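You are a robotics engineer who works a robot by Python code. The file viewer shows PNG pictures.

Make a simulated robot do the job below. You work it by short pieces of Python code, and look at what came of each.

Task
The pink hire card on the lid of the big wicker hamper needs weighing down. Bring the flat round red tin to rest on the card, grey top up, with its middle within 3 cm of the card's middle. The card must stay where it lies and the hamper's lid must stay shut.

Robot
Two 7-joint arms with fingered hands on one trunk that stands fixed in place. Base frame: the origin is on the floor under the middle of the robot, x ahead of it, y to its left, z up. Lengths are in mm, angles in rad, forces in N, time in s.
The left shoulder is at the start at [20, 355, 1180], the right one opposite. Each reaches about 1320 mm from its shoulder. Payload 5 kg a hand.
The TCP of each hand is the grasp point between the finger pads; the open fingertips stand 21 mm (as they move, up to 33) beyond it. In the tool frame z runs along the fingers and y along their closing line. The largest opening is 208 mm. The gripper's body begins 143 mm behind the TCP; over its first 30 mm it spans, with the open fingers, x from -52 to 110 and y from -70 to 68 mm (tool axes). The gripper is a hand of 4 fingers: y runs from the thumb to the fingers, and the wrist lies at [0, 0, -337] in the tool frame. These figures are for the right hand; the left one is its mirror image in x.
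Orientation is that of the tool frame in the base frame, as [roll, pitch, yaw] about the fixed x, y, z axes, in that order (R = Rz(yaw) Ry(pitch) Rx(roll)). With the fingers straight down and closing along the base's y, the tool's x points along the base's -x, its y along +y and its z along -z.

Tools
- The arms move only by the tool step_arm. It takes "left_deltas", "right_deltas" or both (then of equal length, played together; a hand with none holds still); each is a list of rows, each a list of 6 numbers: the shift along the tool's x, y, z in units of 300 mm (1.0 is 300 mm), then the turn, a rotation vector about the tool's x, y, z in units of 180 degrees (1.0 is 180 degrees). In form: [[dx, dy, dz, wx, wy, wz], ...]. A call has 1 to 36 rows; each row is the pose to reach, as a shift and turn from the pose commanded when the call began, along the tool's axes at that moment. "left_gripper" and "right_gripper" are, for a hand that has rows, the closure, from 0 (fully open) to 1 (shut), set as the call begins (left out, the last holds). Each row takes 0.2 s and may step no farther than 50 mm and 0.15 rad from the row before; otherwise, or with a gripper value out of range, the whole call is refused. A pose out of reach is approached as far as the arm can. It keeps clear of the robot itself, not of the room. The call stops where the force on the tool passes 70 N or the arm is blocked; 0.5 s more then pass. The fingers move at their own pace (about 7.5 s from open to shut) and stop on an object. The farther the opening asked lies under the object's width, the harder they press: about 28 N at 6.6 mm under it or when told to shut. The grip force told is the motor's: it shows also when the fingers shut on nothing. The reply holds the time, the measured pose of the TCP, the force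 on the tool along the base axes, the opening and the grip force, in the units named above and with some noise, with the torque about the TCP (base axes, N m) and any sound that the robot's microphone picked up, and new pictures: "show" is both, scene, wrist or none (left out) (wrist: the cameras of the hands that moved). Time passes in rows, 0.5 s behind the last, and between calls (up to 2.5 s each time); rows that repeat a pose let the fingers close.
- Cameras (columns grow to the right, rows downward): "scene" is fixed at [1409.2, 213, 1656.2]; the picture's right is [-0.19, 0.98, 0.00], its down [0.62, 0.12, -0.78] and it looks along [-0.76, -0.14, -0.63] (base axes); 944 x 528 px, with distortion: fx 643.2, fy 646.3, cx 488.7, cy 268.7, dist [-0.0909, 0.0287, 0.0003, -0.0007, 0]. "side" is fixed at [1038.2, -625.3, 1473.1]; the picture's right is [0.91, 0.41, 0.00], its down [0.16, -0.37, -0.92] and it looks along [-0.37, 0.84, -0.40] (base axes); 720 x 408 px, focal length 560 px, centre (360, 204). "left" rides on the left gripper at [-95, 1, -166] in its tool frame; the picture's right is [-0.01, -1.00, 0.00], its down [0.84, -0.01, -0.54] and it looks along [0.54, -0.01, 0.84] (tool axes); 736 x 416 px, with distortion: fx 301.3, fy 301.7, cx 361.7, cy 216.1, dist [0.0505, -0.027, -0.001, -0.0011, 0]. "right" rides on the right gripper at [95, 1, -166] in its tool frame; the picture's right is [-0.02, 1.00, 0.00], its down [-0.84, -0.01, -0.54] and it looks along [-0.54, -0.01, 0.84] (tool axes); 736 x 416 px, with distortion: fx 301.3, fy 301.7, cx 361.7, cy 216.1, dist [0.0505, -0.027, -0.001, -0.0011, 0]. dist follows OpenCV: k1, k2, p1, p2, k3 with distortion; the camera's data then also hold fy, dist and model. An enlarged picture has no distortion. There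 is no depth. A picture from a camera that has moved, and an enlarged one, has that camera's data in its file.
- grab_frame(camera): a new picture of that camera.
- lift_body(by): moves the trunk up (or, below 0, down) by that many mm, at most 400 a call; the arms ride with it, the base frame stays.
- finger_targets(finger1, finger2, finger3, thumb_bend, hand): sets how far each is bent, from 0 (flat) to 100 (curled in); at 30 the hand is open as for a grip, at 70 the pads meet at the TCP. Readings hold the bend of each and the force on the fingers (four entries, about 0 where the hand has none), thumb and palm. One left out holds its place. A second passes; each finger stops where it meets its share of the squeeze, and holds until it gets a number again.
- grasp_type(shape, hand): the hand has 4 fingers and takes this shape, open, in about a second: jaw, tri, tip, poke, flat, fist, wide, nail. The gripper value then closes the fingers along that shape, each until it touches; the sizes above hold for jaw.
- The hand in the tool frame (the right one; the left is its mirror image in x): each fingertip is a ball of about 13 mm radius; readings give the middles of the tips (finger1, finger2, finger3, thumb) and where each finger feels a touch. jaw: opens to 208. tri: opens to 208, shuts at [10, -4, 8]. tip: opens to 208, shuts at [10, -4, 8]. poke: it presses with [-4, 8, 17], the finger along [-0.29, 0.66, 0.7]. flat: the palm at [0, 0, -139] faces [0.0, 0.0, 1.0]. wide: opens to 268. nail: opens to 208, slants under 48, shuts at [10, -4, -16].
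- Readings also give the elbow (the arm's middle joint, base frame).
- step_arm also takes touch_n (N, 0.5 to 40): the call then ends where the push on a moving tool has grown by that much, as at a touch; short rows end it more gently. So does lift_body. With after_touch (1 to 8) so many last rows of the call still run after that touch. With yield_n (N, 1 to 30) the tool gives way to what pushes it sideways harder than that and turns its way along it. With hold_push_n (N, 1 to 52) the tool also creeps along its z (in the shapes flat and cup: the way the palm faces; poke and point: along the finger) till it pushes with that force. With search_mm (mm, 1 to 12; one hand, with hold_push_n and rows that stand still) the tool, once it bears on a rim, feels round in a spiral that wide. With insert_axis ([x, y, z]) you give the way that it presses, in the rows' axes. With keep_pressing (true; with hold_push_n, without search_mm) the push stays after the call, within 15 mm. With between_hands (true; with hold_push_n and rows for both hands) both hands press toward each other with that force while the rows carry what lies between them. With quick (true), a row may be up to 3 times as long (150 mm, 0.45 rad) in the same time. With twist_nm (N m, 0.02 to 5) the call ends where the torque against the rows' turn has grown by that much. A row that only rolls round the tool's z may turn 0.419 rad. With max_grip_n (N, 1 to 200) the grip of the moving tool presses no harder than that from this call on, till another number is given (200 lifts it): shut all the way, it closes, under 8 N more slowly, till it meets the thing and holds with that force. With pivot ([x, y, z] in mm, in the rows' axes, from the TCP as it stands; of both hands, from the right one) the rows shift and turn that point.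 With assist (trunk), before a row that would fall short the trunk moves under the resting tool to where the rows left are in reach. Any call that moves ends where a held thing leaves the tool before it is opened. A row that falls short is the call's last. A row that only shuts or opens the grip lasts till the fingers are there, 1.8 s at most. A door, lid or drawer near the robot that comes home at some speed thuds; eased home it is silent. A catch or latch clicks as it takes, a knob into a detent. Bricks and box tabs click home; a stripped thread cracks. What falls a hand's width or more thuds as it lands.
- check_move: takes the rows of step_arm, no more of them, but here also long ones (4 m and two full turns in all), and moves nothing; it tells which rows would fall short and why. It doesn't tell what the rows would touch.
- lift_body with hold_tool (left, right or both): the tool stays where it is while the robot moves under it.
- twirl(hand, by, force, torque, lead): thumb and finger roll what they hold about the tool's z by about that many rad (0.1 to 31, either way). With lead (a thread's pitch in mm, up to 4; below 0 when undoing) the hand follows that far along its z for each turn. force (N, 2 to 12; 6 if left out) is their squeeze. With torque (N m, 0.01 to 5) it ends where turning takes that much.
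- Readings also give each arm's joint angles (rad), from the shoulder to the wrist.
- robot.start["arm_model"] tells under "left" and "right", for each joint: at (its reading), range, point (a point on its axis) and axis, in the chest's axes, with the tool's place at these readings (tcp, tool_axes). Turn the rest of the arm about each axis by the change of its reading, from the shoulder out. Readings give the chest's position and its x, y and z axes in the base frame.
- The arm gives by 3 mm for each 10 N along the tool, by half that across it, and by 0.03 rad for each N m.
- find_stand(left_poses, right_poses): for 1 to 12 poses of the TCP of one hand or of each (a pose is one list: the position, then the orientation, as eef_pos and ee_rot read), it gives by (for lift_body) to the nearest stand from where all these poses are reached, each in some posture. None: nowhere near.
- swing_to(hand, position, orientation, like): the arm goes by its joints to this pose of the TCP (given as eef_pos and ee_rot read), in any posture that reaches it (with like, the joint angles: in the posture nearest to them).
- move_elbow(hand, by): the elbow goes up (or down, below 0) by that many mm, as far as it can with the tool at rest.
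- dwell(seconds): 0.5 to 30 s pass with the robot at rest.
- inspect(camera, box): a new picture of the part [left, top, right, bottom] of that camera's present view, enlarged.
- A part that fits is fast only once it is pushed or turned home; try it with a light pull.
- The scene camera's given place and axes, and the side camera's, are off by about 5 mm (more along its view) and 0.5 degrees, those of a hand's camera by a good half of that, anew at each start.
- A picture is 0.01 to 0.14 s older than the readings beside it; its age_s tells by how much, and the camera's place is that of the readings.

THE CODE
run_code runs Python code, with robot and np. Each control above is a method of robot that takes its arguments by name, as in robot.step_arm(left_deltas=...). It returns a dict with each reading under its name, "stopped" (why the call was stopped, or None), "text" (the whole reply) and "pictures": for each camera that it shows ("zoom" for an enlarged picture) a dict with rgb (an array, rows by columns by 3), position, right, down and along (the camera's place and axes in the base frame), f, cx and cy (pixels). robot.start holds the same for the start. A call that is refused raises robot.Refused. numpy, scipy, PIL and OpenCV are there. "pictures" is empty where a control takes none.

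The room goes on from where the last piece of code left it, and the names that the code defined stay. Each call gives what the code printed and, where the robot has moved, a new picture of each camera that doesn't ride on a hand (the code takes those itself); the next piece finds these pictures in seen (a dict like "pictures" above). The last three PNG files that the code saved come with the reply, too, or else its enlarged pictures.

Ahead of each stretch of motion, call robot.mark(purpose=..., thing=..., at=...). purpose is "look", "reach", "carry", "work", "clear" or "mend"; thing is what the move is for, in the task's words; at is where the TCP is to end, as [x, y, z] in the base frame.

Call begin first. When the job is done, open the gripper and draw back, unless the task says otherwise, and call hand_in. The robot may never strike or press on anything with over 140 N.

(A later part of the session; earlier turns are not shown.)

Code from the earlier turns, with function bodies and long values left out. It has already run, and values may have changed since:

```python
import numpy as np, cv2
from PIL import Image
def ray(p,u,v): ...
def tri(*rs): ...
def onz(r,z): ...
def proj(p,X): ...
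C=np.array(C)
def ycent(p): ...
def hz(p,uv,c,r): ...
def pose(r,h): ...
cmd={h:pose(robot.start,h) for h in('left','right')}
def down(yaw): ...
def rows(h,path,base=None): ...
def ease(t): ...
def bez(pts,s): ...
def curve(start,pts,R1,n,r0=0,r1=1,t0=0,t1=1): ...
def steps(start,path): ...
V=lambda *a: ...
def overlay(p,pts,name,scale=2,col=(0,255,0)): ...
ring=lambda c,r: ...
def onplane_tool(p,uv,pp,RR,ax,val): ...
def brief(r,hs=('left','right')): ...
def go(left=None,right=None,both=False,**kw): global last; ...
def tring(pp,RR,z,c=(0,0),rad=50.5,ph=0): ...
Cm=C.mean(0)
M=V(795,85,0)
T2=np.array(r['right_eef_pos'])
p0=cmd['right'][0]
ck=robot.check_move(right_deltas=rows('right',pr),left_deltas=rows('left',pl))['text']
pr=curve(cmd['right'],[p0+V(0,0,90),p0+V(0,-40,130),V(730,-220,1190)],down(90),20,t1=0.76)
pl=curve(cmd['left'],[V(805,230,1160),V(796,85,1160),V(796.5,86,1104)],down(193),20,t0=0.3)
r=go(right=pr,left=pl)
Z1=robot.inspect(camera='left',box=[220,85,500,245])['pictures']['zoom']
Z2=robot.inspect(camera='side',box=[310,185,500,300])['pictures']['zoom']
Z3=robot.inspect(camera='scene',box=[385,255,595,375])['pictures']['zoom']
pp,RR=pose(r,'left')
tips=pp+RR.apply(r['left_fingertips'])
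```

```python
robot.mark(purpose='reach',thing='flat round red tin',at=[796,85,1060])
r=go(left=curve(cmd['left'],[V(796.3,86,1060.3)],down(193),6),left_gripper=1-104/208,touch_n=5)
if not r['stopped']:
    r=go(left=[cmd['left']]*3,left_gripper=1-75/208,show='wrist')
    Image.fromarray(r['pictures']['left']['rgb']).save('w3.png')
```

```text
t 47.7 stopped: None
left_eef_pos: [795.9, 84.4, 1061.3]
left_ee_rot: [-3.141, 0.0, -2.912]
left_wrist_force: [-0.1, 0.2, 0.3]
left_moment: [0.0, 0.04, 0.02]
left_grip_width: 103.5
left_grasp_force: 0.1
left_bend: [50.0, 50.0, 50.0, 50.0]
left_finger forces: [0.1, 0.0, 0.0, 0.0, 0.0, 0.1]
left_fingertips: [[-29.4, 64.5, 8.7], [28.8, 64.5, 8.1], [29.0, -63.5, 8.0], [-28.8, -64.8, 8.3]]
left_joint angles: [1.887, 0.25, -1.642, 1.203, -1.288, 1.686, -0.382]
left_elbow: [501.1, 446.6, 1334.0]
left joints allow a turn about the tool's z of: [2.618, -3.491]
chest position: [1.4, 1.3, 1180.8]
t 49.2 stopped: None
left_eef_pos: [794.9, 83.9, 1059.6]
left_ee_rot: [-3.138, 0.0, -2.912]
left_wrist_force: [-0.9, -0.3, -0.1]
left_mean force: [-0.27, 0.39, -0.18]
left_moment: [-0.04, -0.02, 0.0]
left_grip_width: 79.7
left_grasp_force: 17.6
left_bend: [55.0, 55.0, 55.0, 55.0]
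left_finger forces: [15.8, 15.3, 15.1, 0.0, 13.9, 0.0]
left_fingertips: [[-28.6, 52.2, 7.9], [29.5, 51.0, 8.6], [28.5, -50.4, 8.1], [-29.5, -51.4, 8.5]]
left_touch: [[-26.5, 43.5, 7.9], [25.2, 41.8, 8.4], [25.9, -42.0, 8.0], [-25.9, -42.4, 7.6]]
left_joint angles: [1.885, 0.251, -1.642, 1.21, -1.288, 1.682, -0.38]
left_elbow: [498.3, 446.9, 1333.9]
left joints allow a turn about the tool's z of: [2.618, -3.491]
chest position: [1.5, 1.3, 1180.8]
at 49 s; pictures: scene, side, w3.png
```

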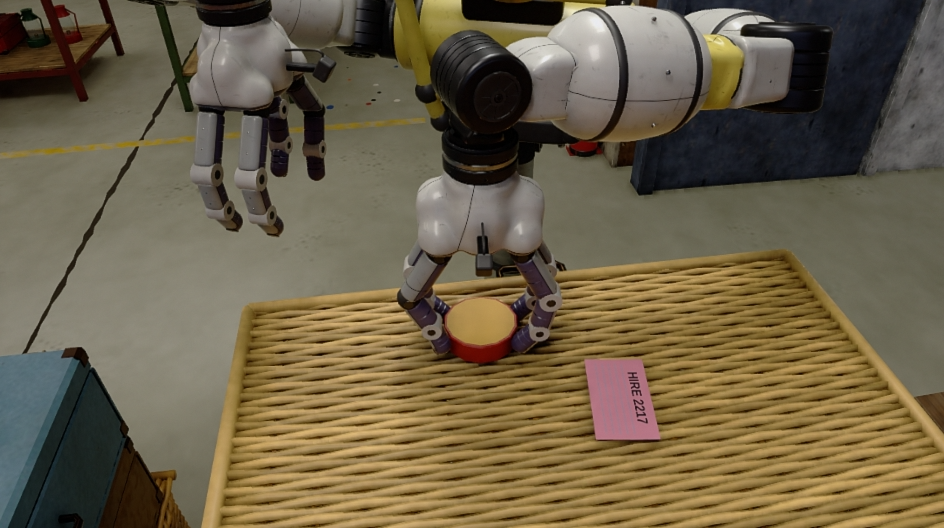

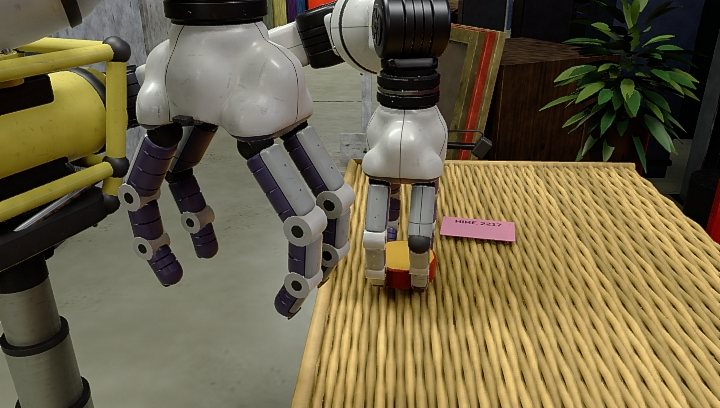

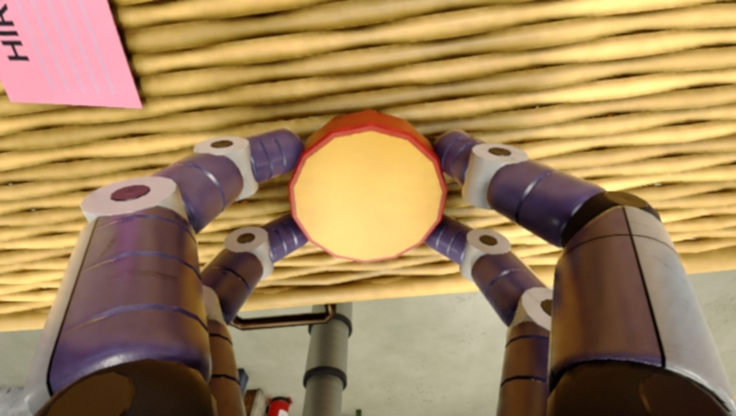

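```python
robot.mark(purpose='carry',thing='flat round red tin',at=[867,278,1061])
p0=cmd['left'][0];K=V(867.5,278,0)
pl=curve(cmd['left'],[p0+V(0,0,75),K+V(0,0,1135),K+V(0,0,1075)],down(193),14)
ck=robot.check_move(left_deltas=rows('left',pl))['text'];print(ck,steps(cmd['left'],pl))
if ck.startswith('every'):
    r=go(left=pl)
    Z2=robot.inspect(camera='side',box=[415,175,545,255])['pictures']['zoom']
    Z3=robot.inspect(camera='scene',box=[520,330,730,455])['pictures']['zoom']
    for Z,n in((Z2,'z2.png'),(Z3,'z3.png')): overlay(Z,np.vstack([ring(V(Cm[0],Cm[1],r['left_eef_pos'][2]),50.5),C]),n,scale=1.5)
```

```text
every row is in reach
left fingertips at the last pose, as now bent (base frame): [[883.0, 333.0, 1066.0], [827.0, 319.0, 1066.0], [850.0, 220.0, 1066.0], [907.0, 233.0, 1066.0]] (np.float64(32.37864075656612), 1.5527343616816186e-33)
t 52.4 stopped: None
left_eef_pos: [865.3, 276.0, 1073.8]
left_ee_rot: [-3.139, 0.0, -2.912]
left_wrist_force: [0.4, -0.1, -4.5]
left_moment: [0.0, 0.02, 0.0]
left_grip_width: 79.8
left_grasp_force: 17.8
left_bend: [55.0, 55.0, 55.0, 55.0]
left_finger forces: [15.1, 14.7, 15.0, 0.0, 13.1, 0.0]
left_fingertips: [[-28.6, 52.2, 7.9], [29.5, 51.0, 8.6], [28.5, -50.4, 8.1], [-29.5, -51.4, 8.5]]
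left_touch: [[-25.6, 42.7, 7.7], [26.0, 41.0, 8.6], [25.8, -42.2, 7.6], [-26.3, -42.0, 8.0]]
left_joint angles: [1.883, 0.422, -1.66, 1.075, -1.339, 1.738, -0.682]
left_elbow: [476.9, 531.6, 1323.5]
left joints allow a turn about the tool's z of: [2.269, -3.665]
chest position: [0.8, 0.5, 1182.1]
at 52 s; pictures: scene, side, z2.png, z3.png
```

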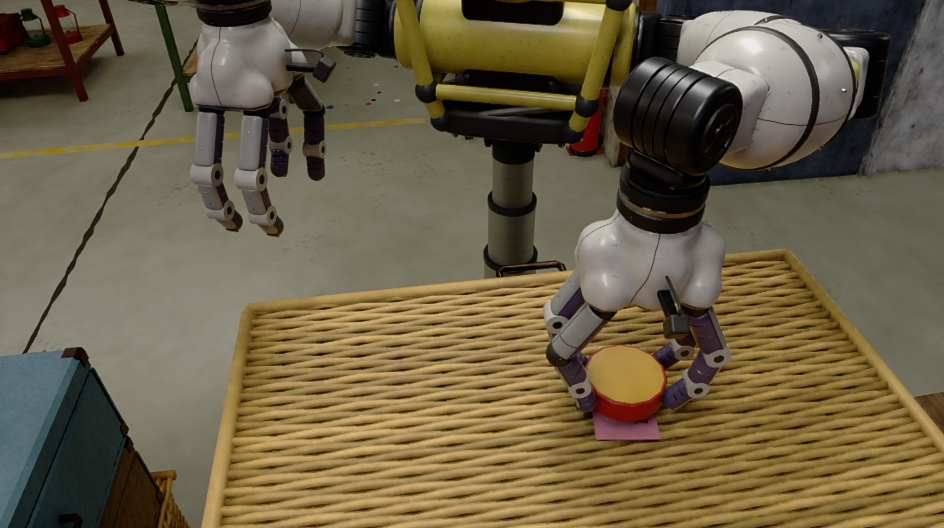

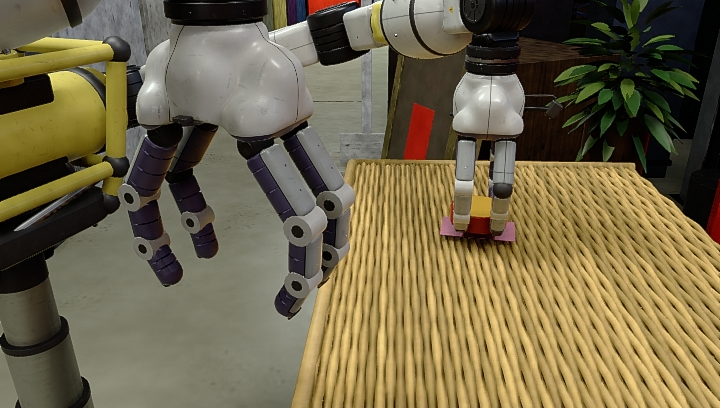

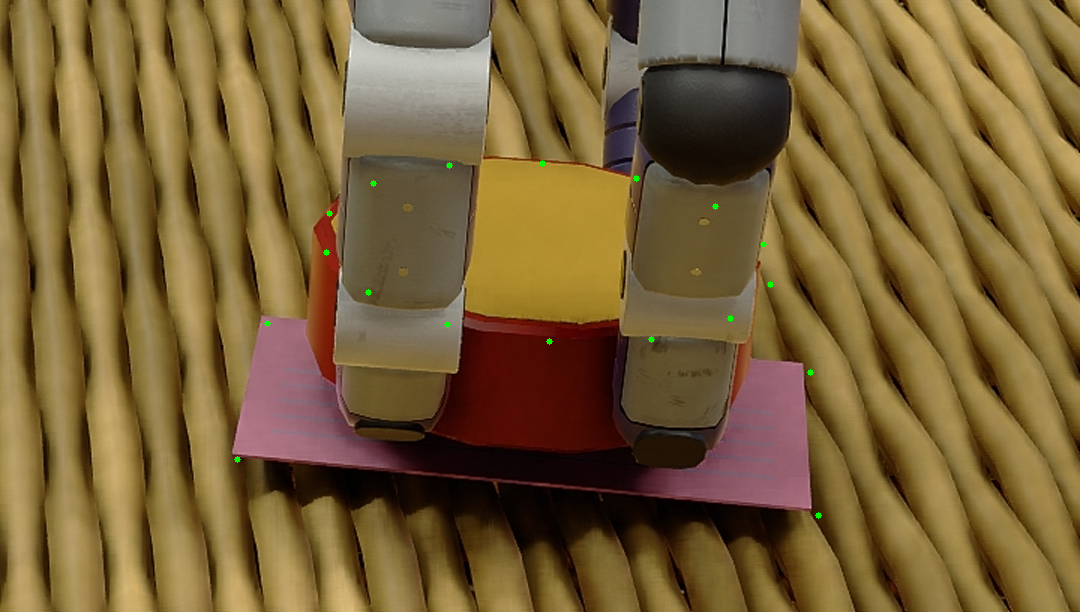

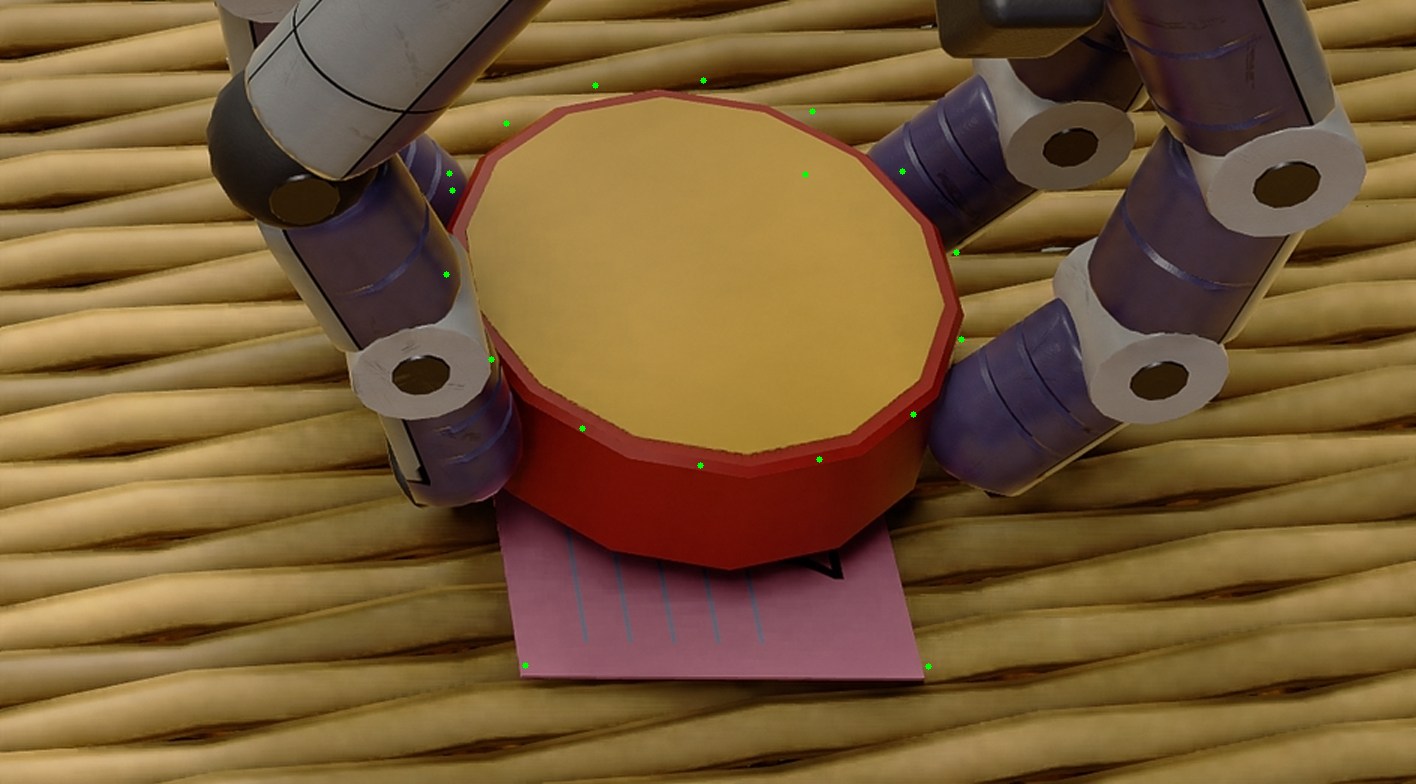

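```python
r=go(left=[(K+V(0,0,z),down(193)) for z in np.arange(1072,1053,-2.)],touch_n=4)
if r['stopped'] and r['left_eef_pos'][2]<1064:
    robot.mark(purpose='clear',thing='flat round red tin',at=[790,320,1200])
    r=go(left=[cmd['left']],left_gripper=1-112/208)
    p0=cmd['left'][0]
    r=go(left=curve(cmd['left'],[p0+V(0,0,80),p0+V(-10,5,125),V(790,320,1200)],down(193),14),left_gripper=0.0)
    Z2=robot.inspect(camera='side',box=[425,200,535,260])['pictures']['zoom']
    Z3=robot.inspect(camera='scene',box=[560,345,690,455])['pictures']['zoom']
```

```text
t 54.6 stopped: stopped in row 8 (left hand): the force on the tool changed by as much as was asked; the commanded pose now lies on the row's line, as far along as the tool got
left_eef_pos: [867.0, 275.9, 1062.2]
left_ee_rot: [-3.139, 0.0, -2.912]
left_wrist_force: [-0.3, -0.1, -2.1]
left_moment: [-0.04, 0.0, 0.01]
left_grip_width: 79.8
left_grasp_force: 17.9
left_bend: [55.0, 55.0, 55.0, 55.0]
left_finger forces: [15.5, 13.9, 14.7, 0.0, 12.8, 0.1]
left_fingertips: [[-28.6, 52.2, 7.9], [29.5, 51.0, 8.6], [28.5, -50.4, 8.1], [-29.5, -51.4, 8.5]]
left_touch: [[-25.5, 43.5, 7.9], [25.2, 42.1, 8.0], [26.7, -41.9, 8.4], [-26.8, -42.0, 7.7]]
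left_joint angles: [1.869, 0.429, -1.662, 1.089, -1.344, 1.724, -0.677]
left_elbow: [476.2, 535.2, 1318.9]
left joints allow a turn about the tool's z of: [2.269, -3.665]
chest position: [0.6, 0.5, 1182.1]
stopped in row 8 (left hand): the force on the tool changed by as much as was asked; the commanded pose now lies on the row's line, as far along as the tool got
t 55.7 stopped: None
left_eef_pos: [867.1, 275.8, 1062.2]
left_ee_rot: [-3.139, 0.0, -2.912]
left_wrist_force: [0.5, 0.1, -1.0]
left_mean force: [0.08, -0.05, -0.15]
left_moment: [-0.02, 0.01, -0.01]
left_grip_width: 111.6
left_grasp_force: 0.1
left_bend: [49.0, 49.0, 48.0, 48.0]
left_finger forces: [0.1, 0.0, 0.0, 0.1, 0.0, 0.0]
left_fingertips: [[-28.7, 69.6, 7.4], [29.3, 69.3, 8.5], [29.0, -69.4, 8.3], [-29.8, -68.8, 7.5]]
left_joint angles: [1.869, 0.429, -1.662, 1.089, -1.346, 1.724, -0.677]
left_elbow: [476.2, 535.2, 1318.9]
left joints allow a turn about the tool's z of: [2.269, -3.665]
chest position: [0.5, 0.4, 1182.1]
t 59.0 stopped: None
left_eef_pos: [790.5, 319.9, 1200.3]
left_ee_rot: [-3.138, 0.001, -2.912]
left_wrist_force: [0.9, -0.7, -0.3]
left_moment: [0.03, 0.02, 0.01]
left_grip_width: 208.0
left_grasp_force: 0.0
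left_bend: [30.0, 30.0, 30.0, 30.0]
left_finger forces: [0.0, 0.1, 0.0, 0.0, 0.0, 0.0]
left_fingertips: [[-28.7, 116.0, 8.5], [28.4, 116.8, 8.0], [28.4, -117.6, 9.4], [-29.6, -117.1, 9.4]]
left_joint angles: [2.066, 0.534, -1.681, 1.21, -1.218, 1.85, -0.639]
left_elbow: [425.8, 581.9, 1392.4]
left joints allow a turn about the tool's z of: [2.269, -3.84]
chest position: [-0.5, -1.0, 1180.0]
at 59 s; pictures: scene, side, 076_zoom.png, 077_zoom.png
```

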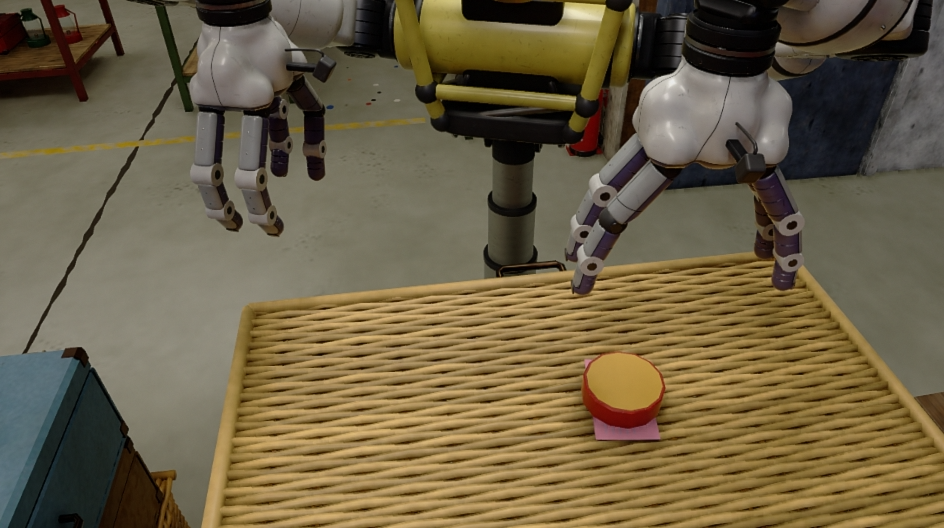

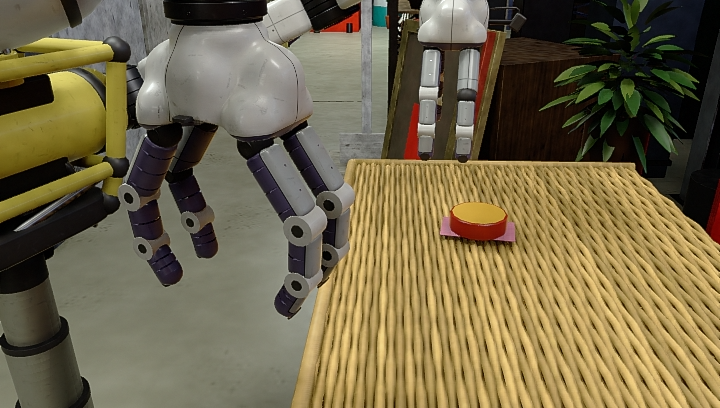

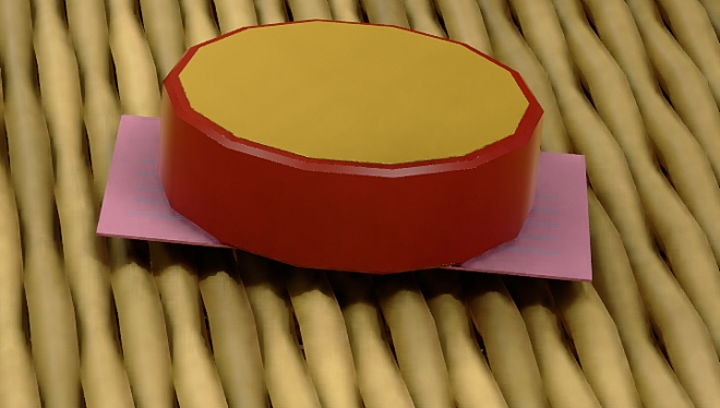

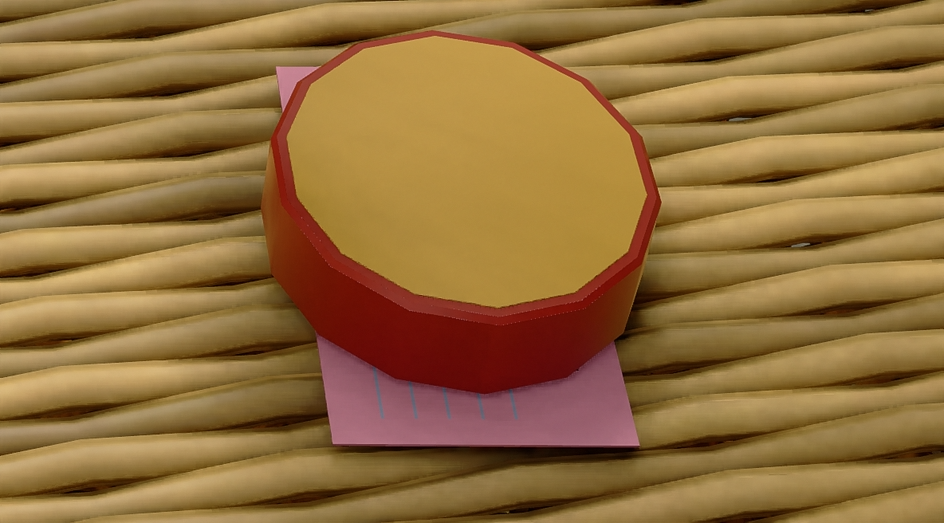

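```python
X,e=tri(ray(Z3,467,168),ray(Z2,354,91));print(X,e,'offset mm',np.linalg.norm((X-Cm)[:2]))
```

```text
[ 865.022  279.481 1061.073] [1.9, 1.9] offset mm 1.5276534576242415
at 59 s; pictures: none, as the robot has not moved
```

Request:
hand_in()

```text
Handed in.
```

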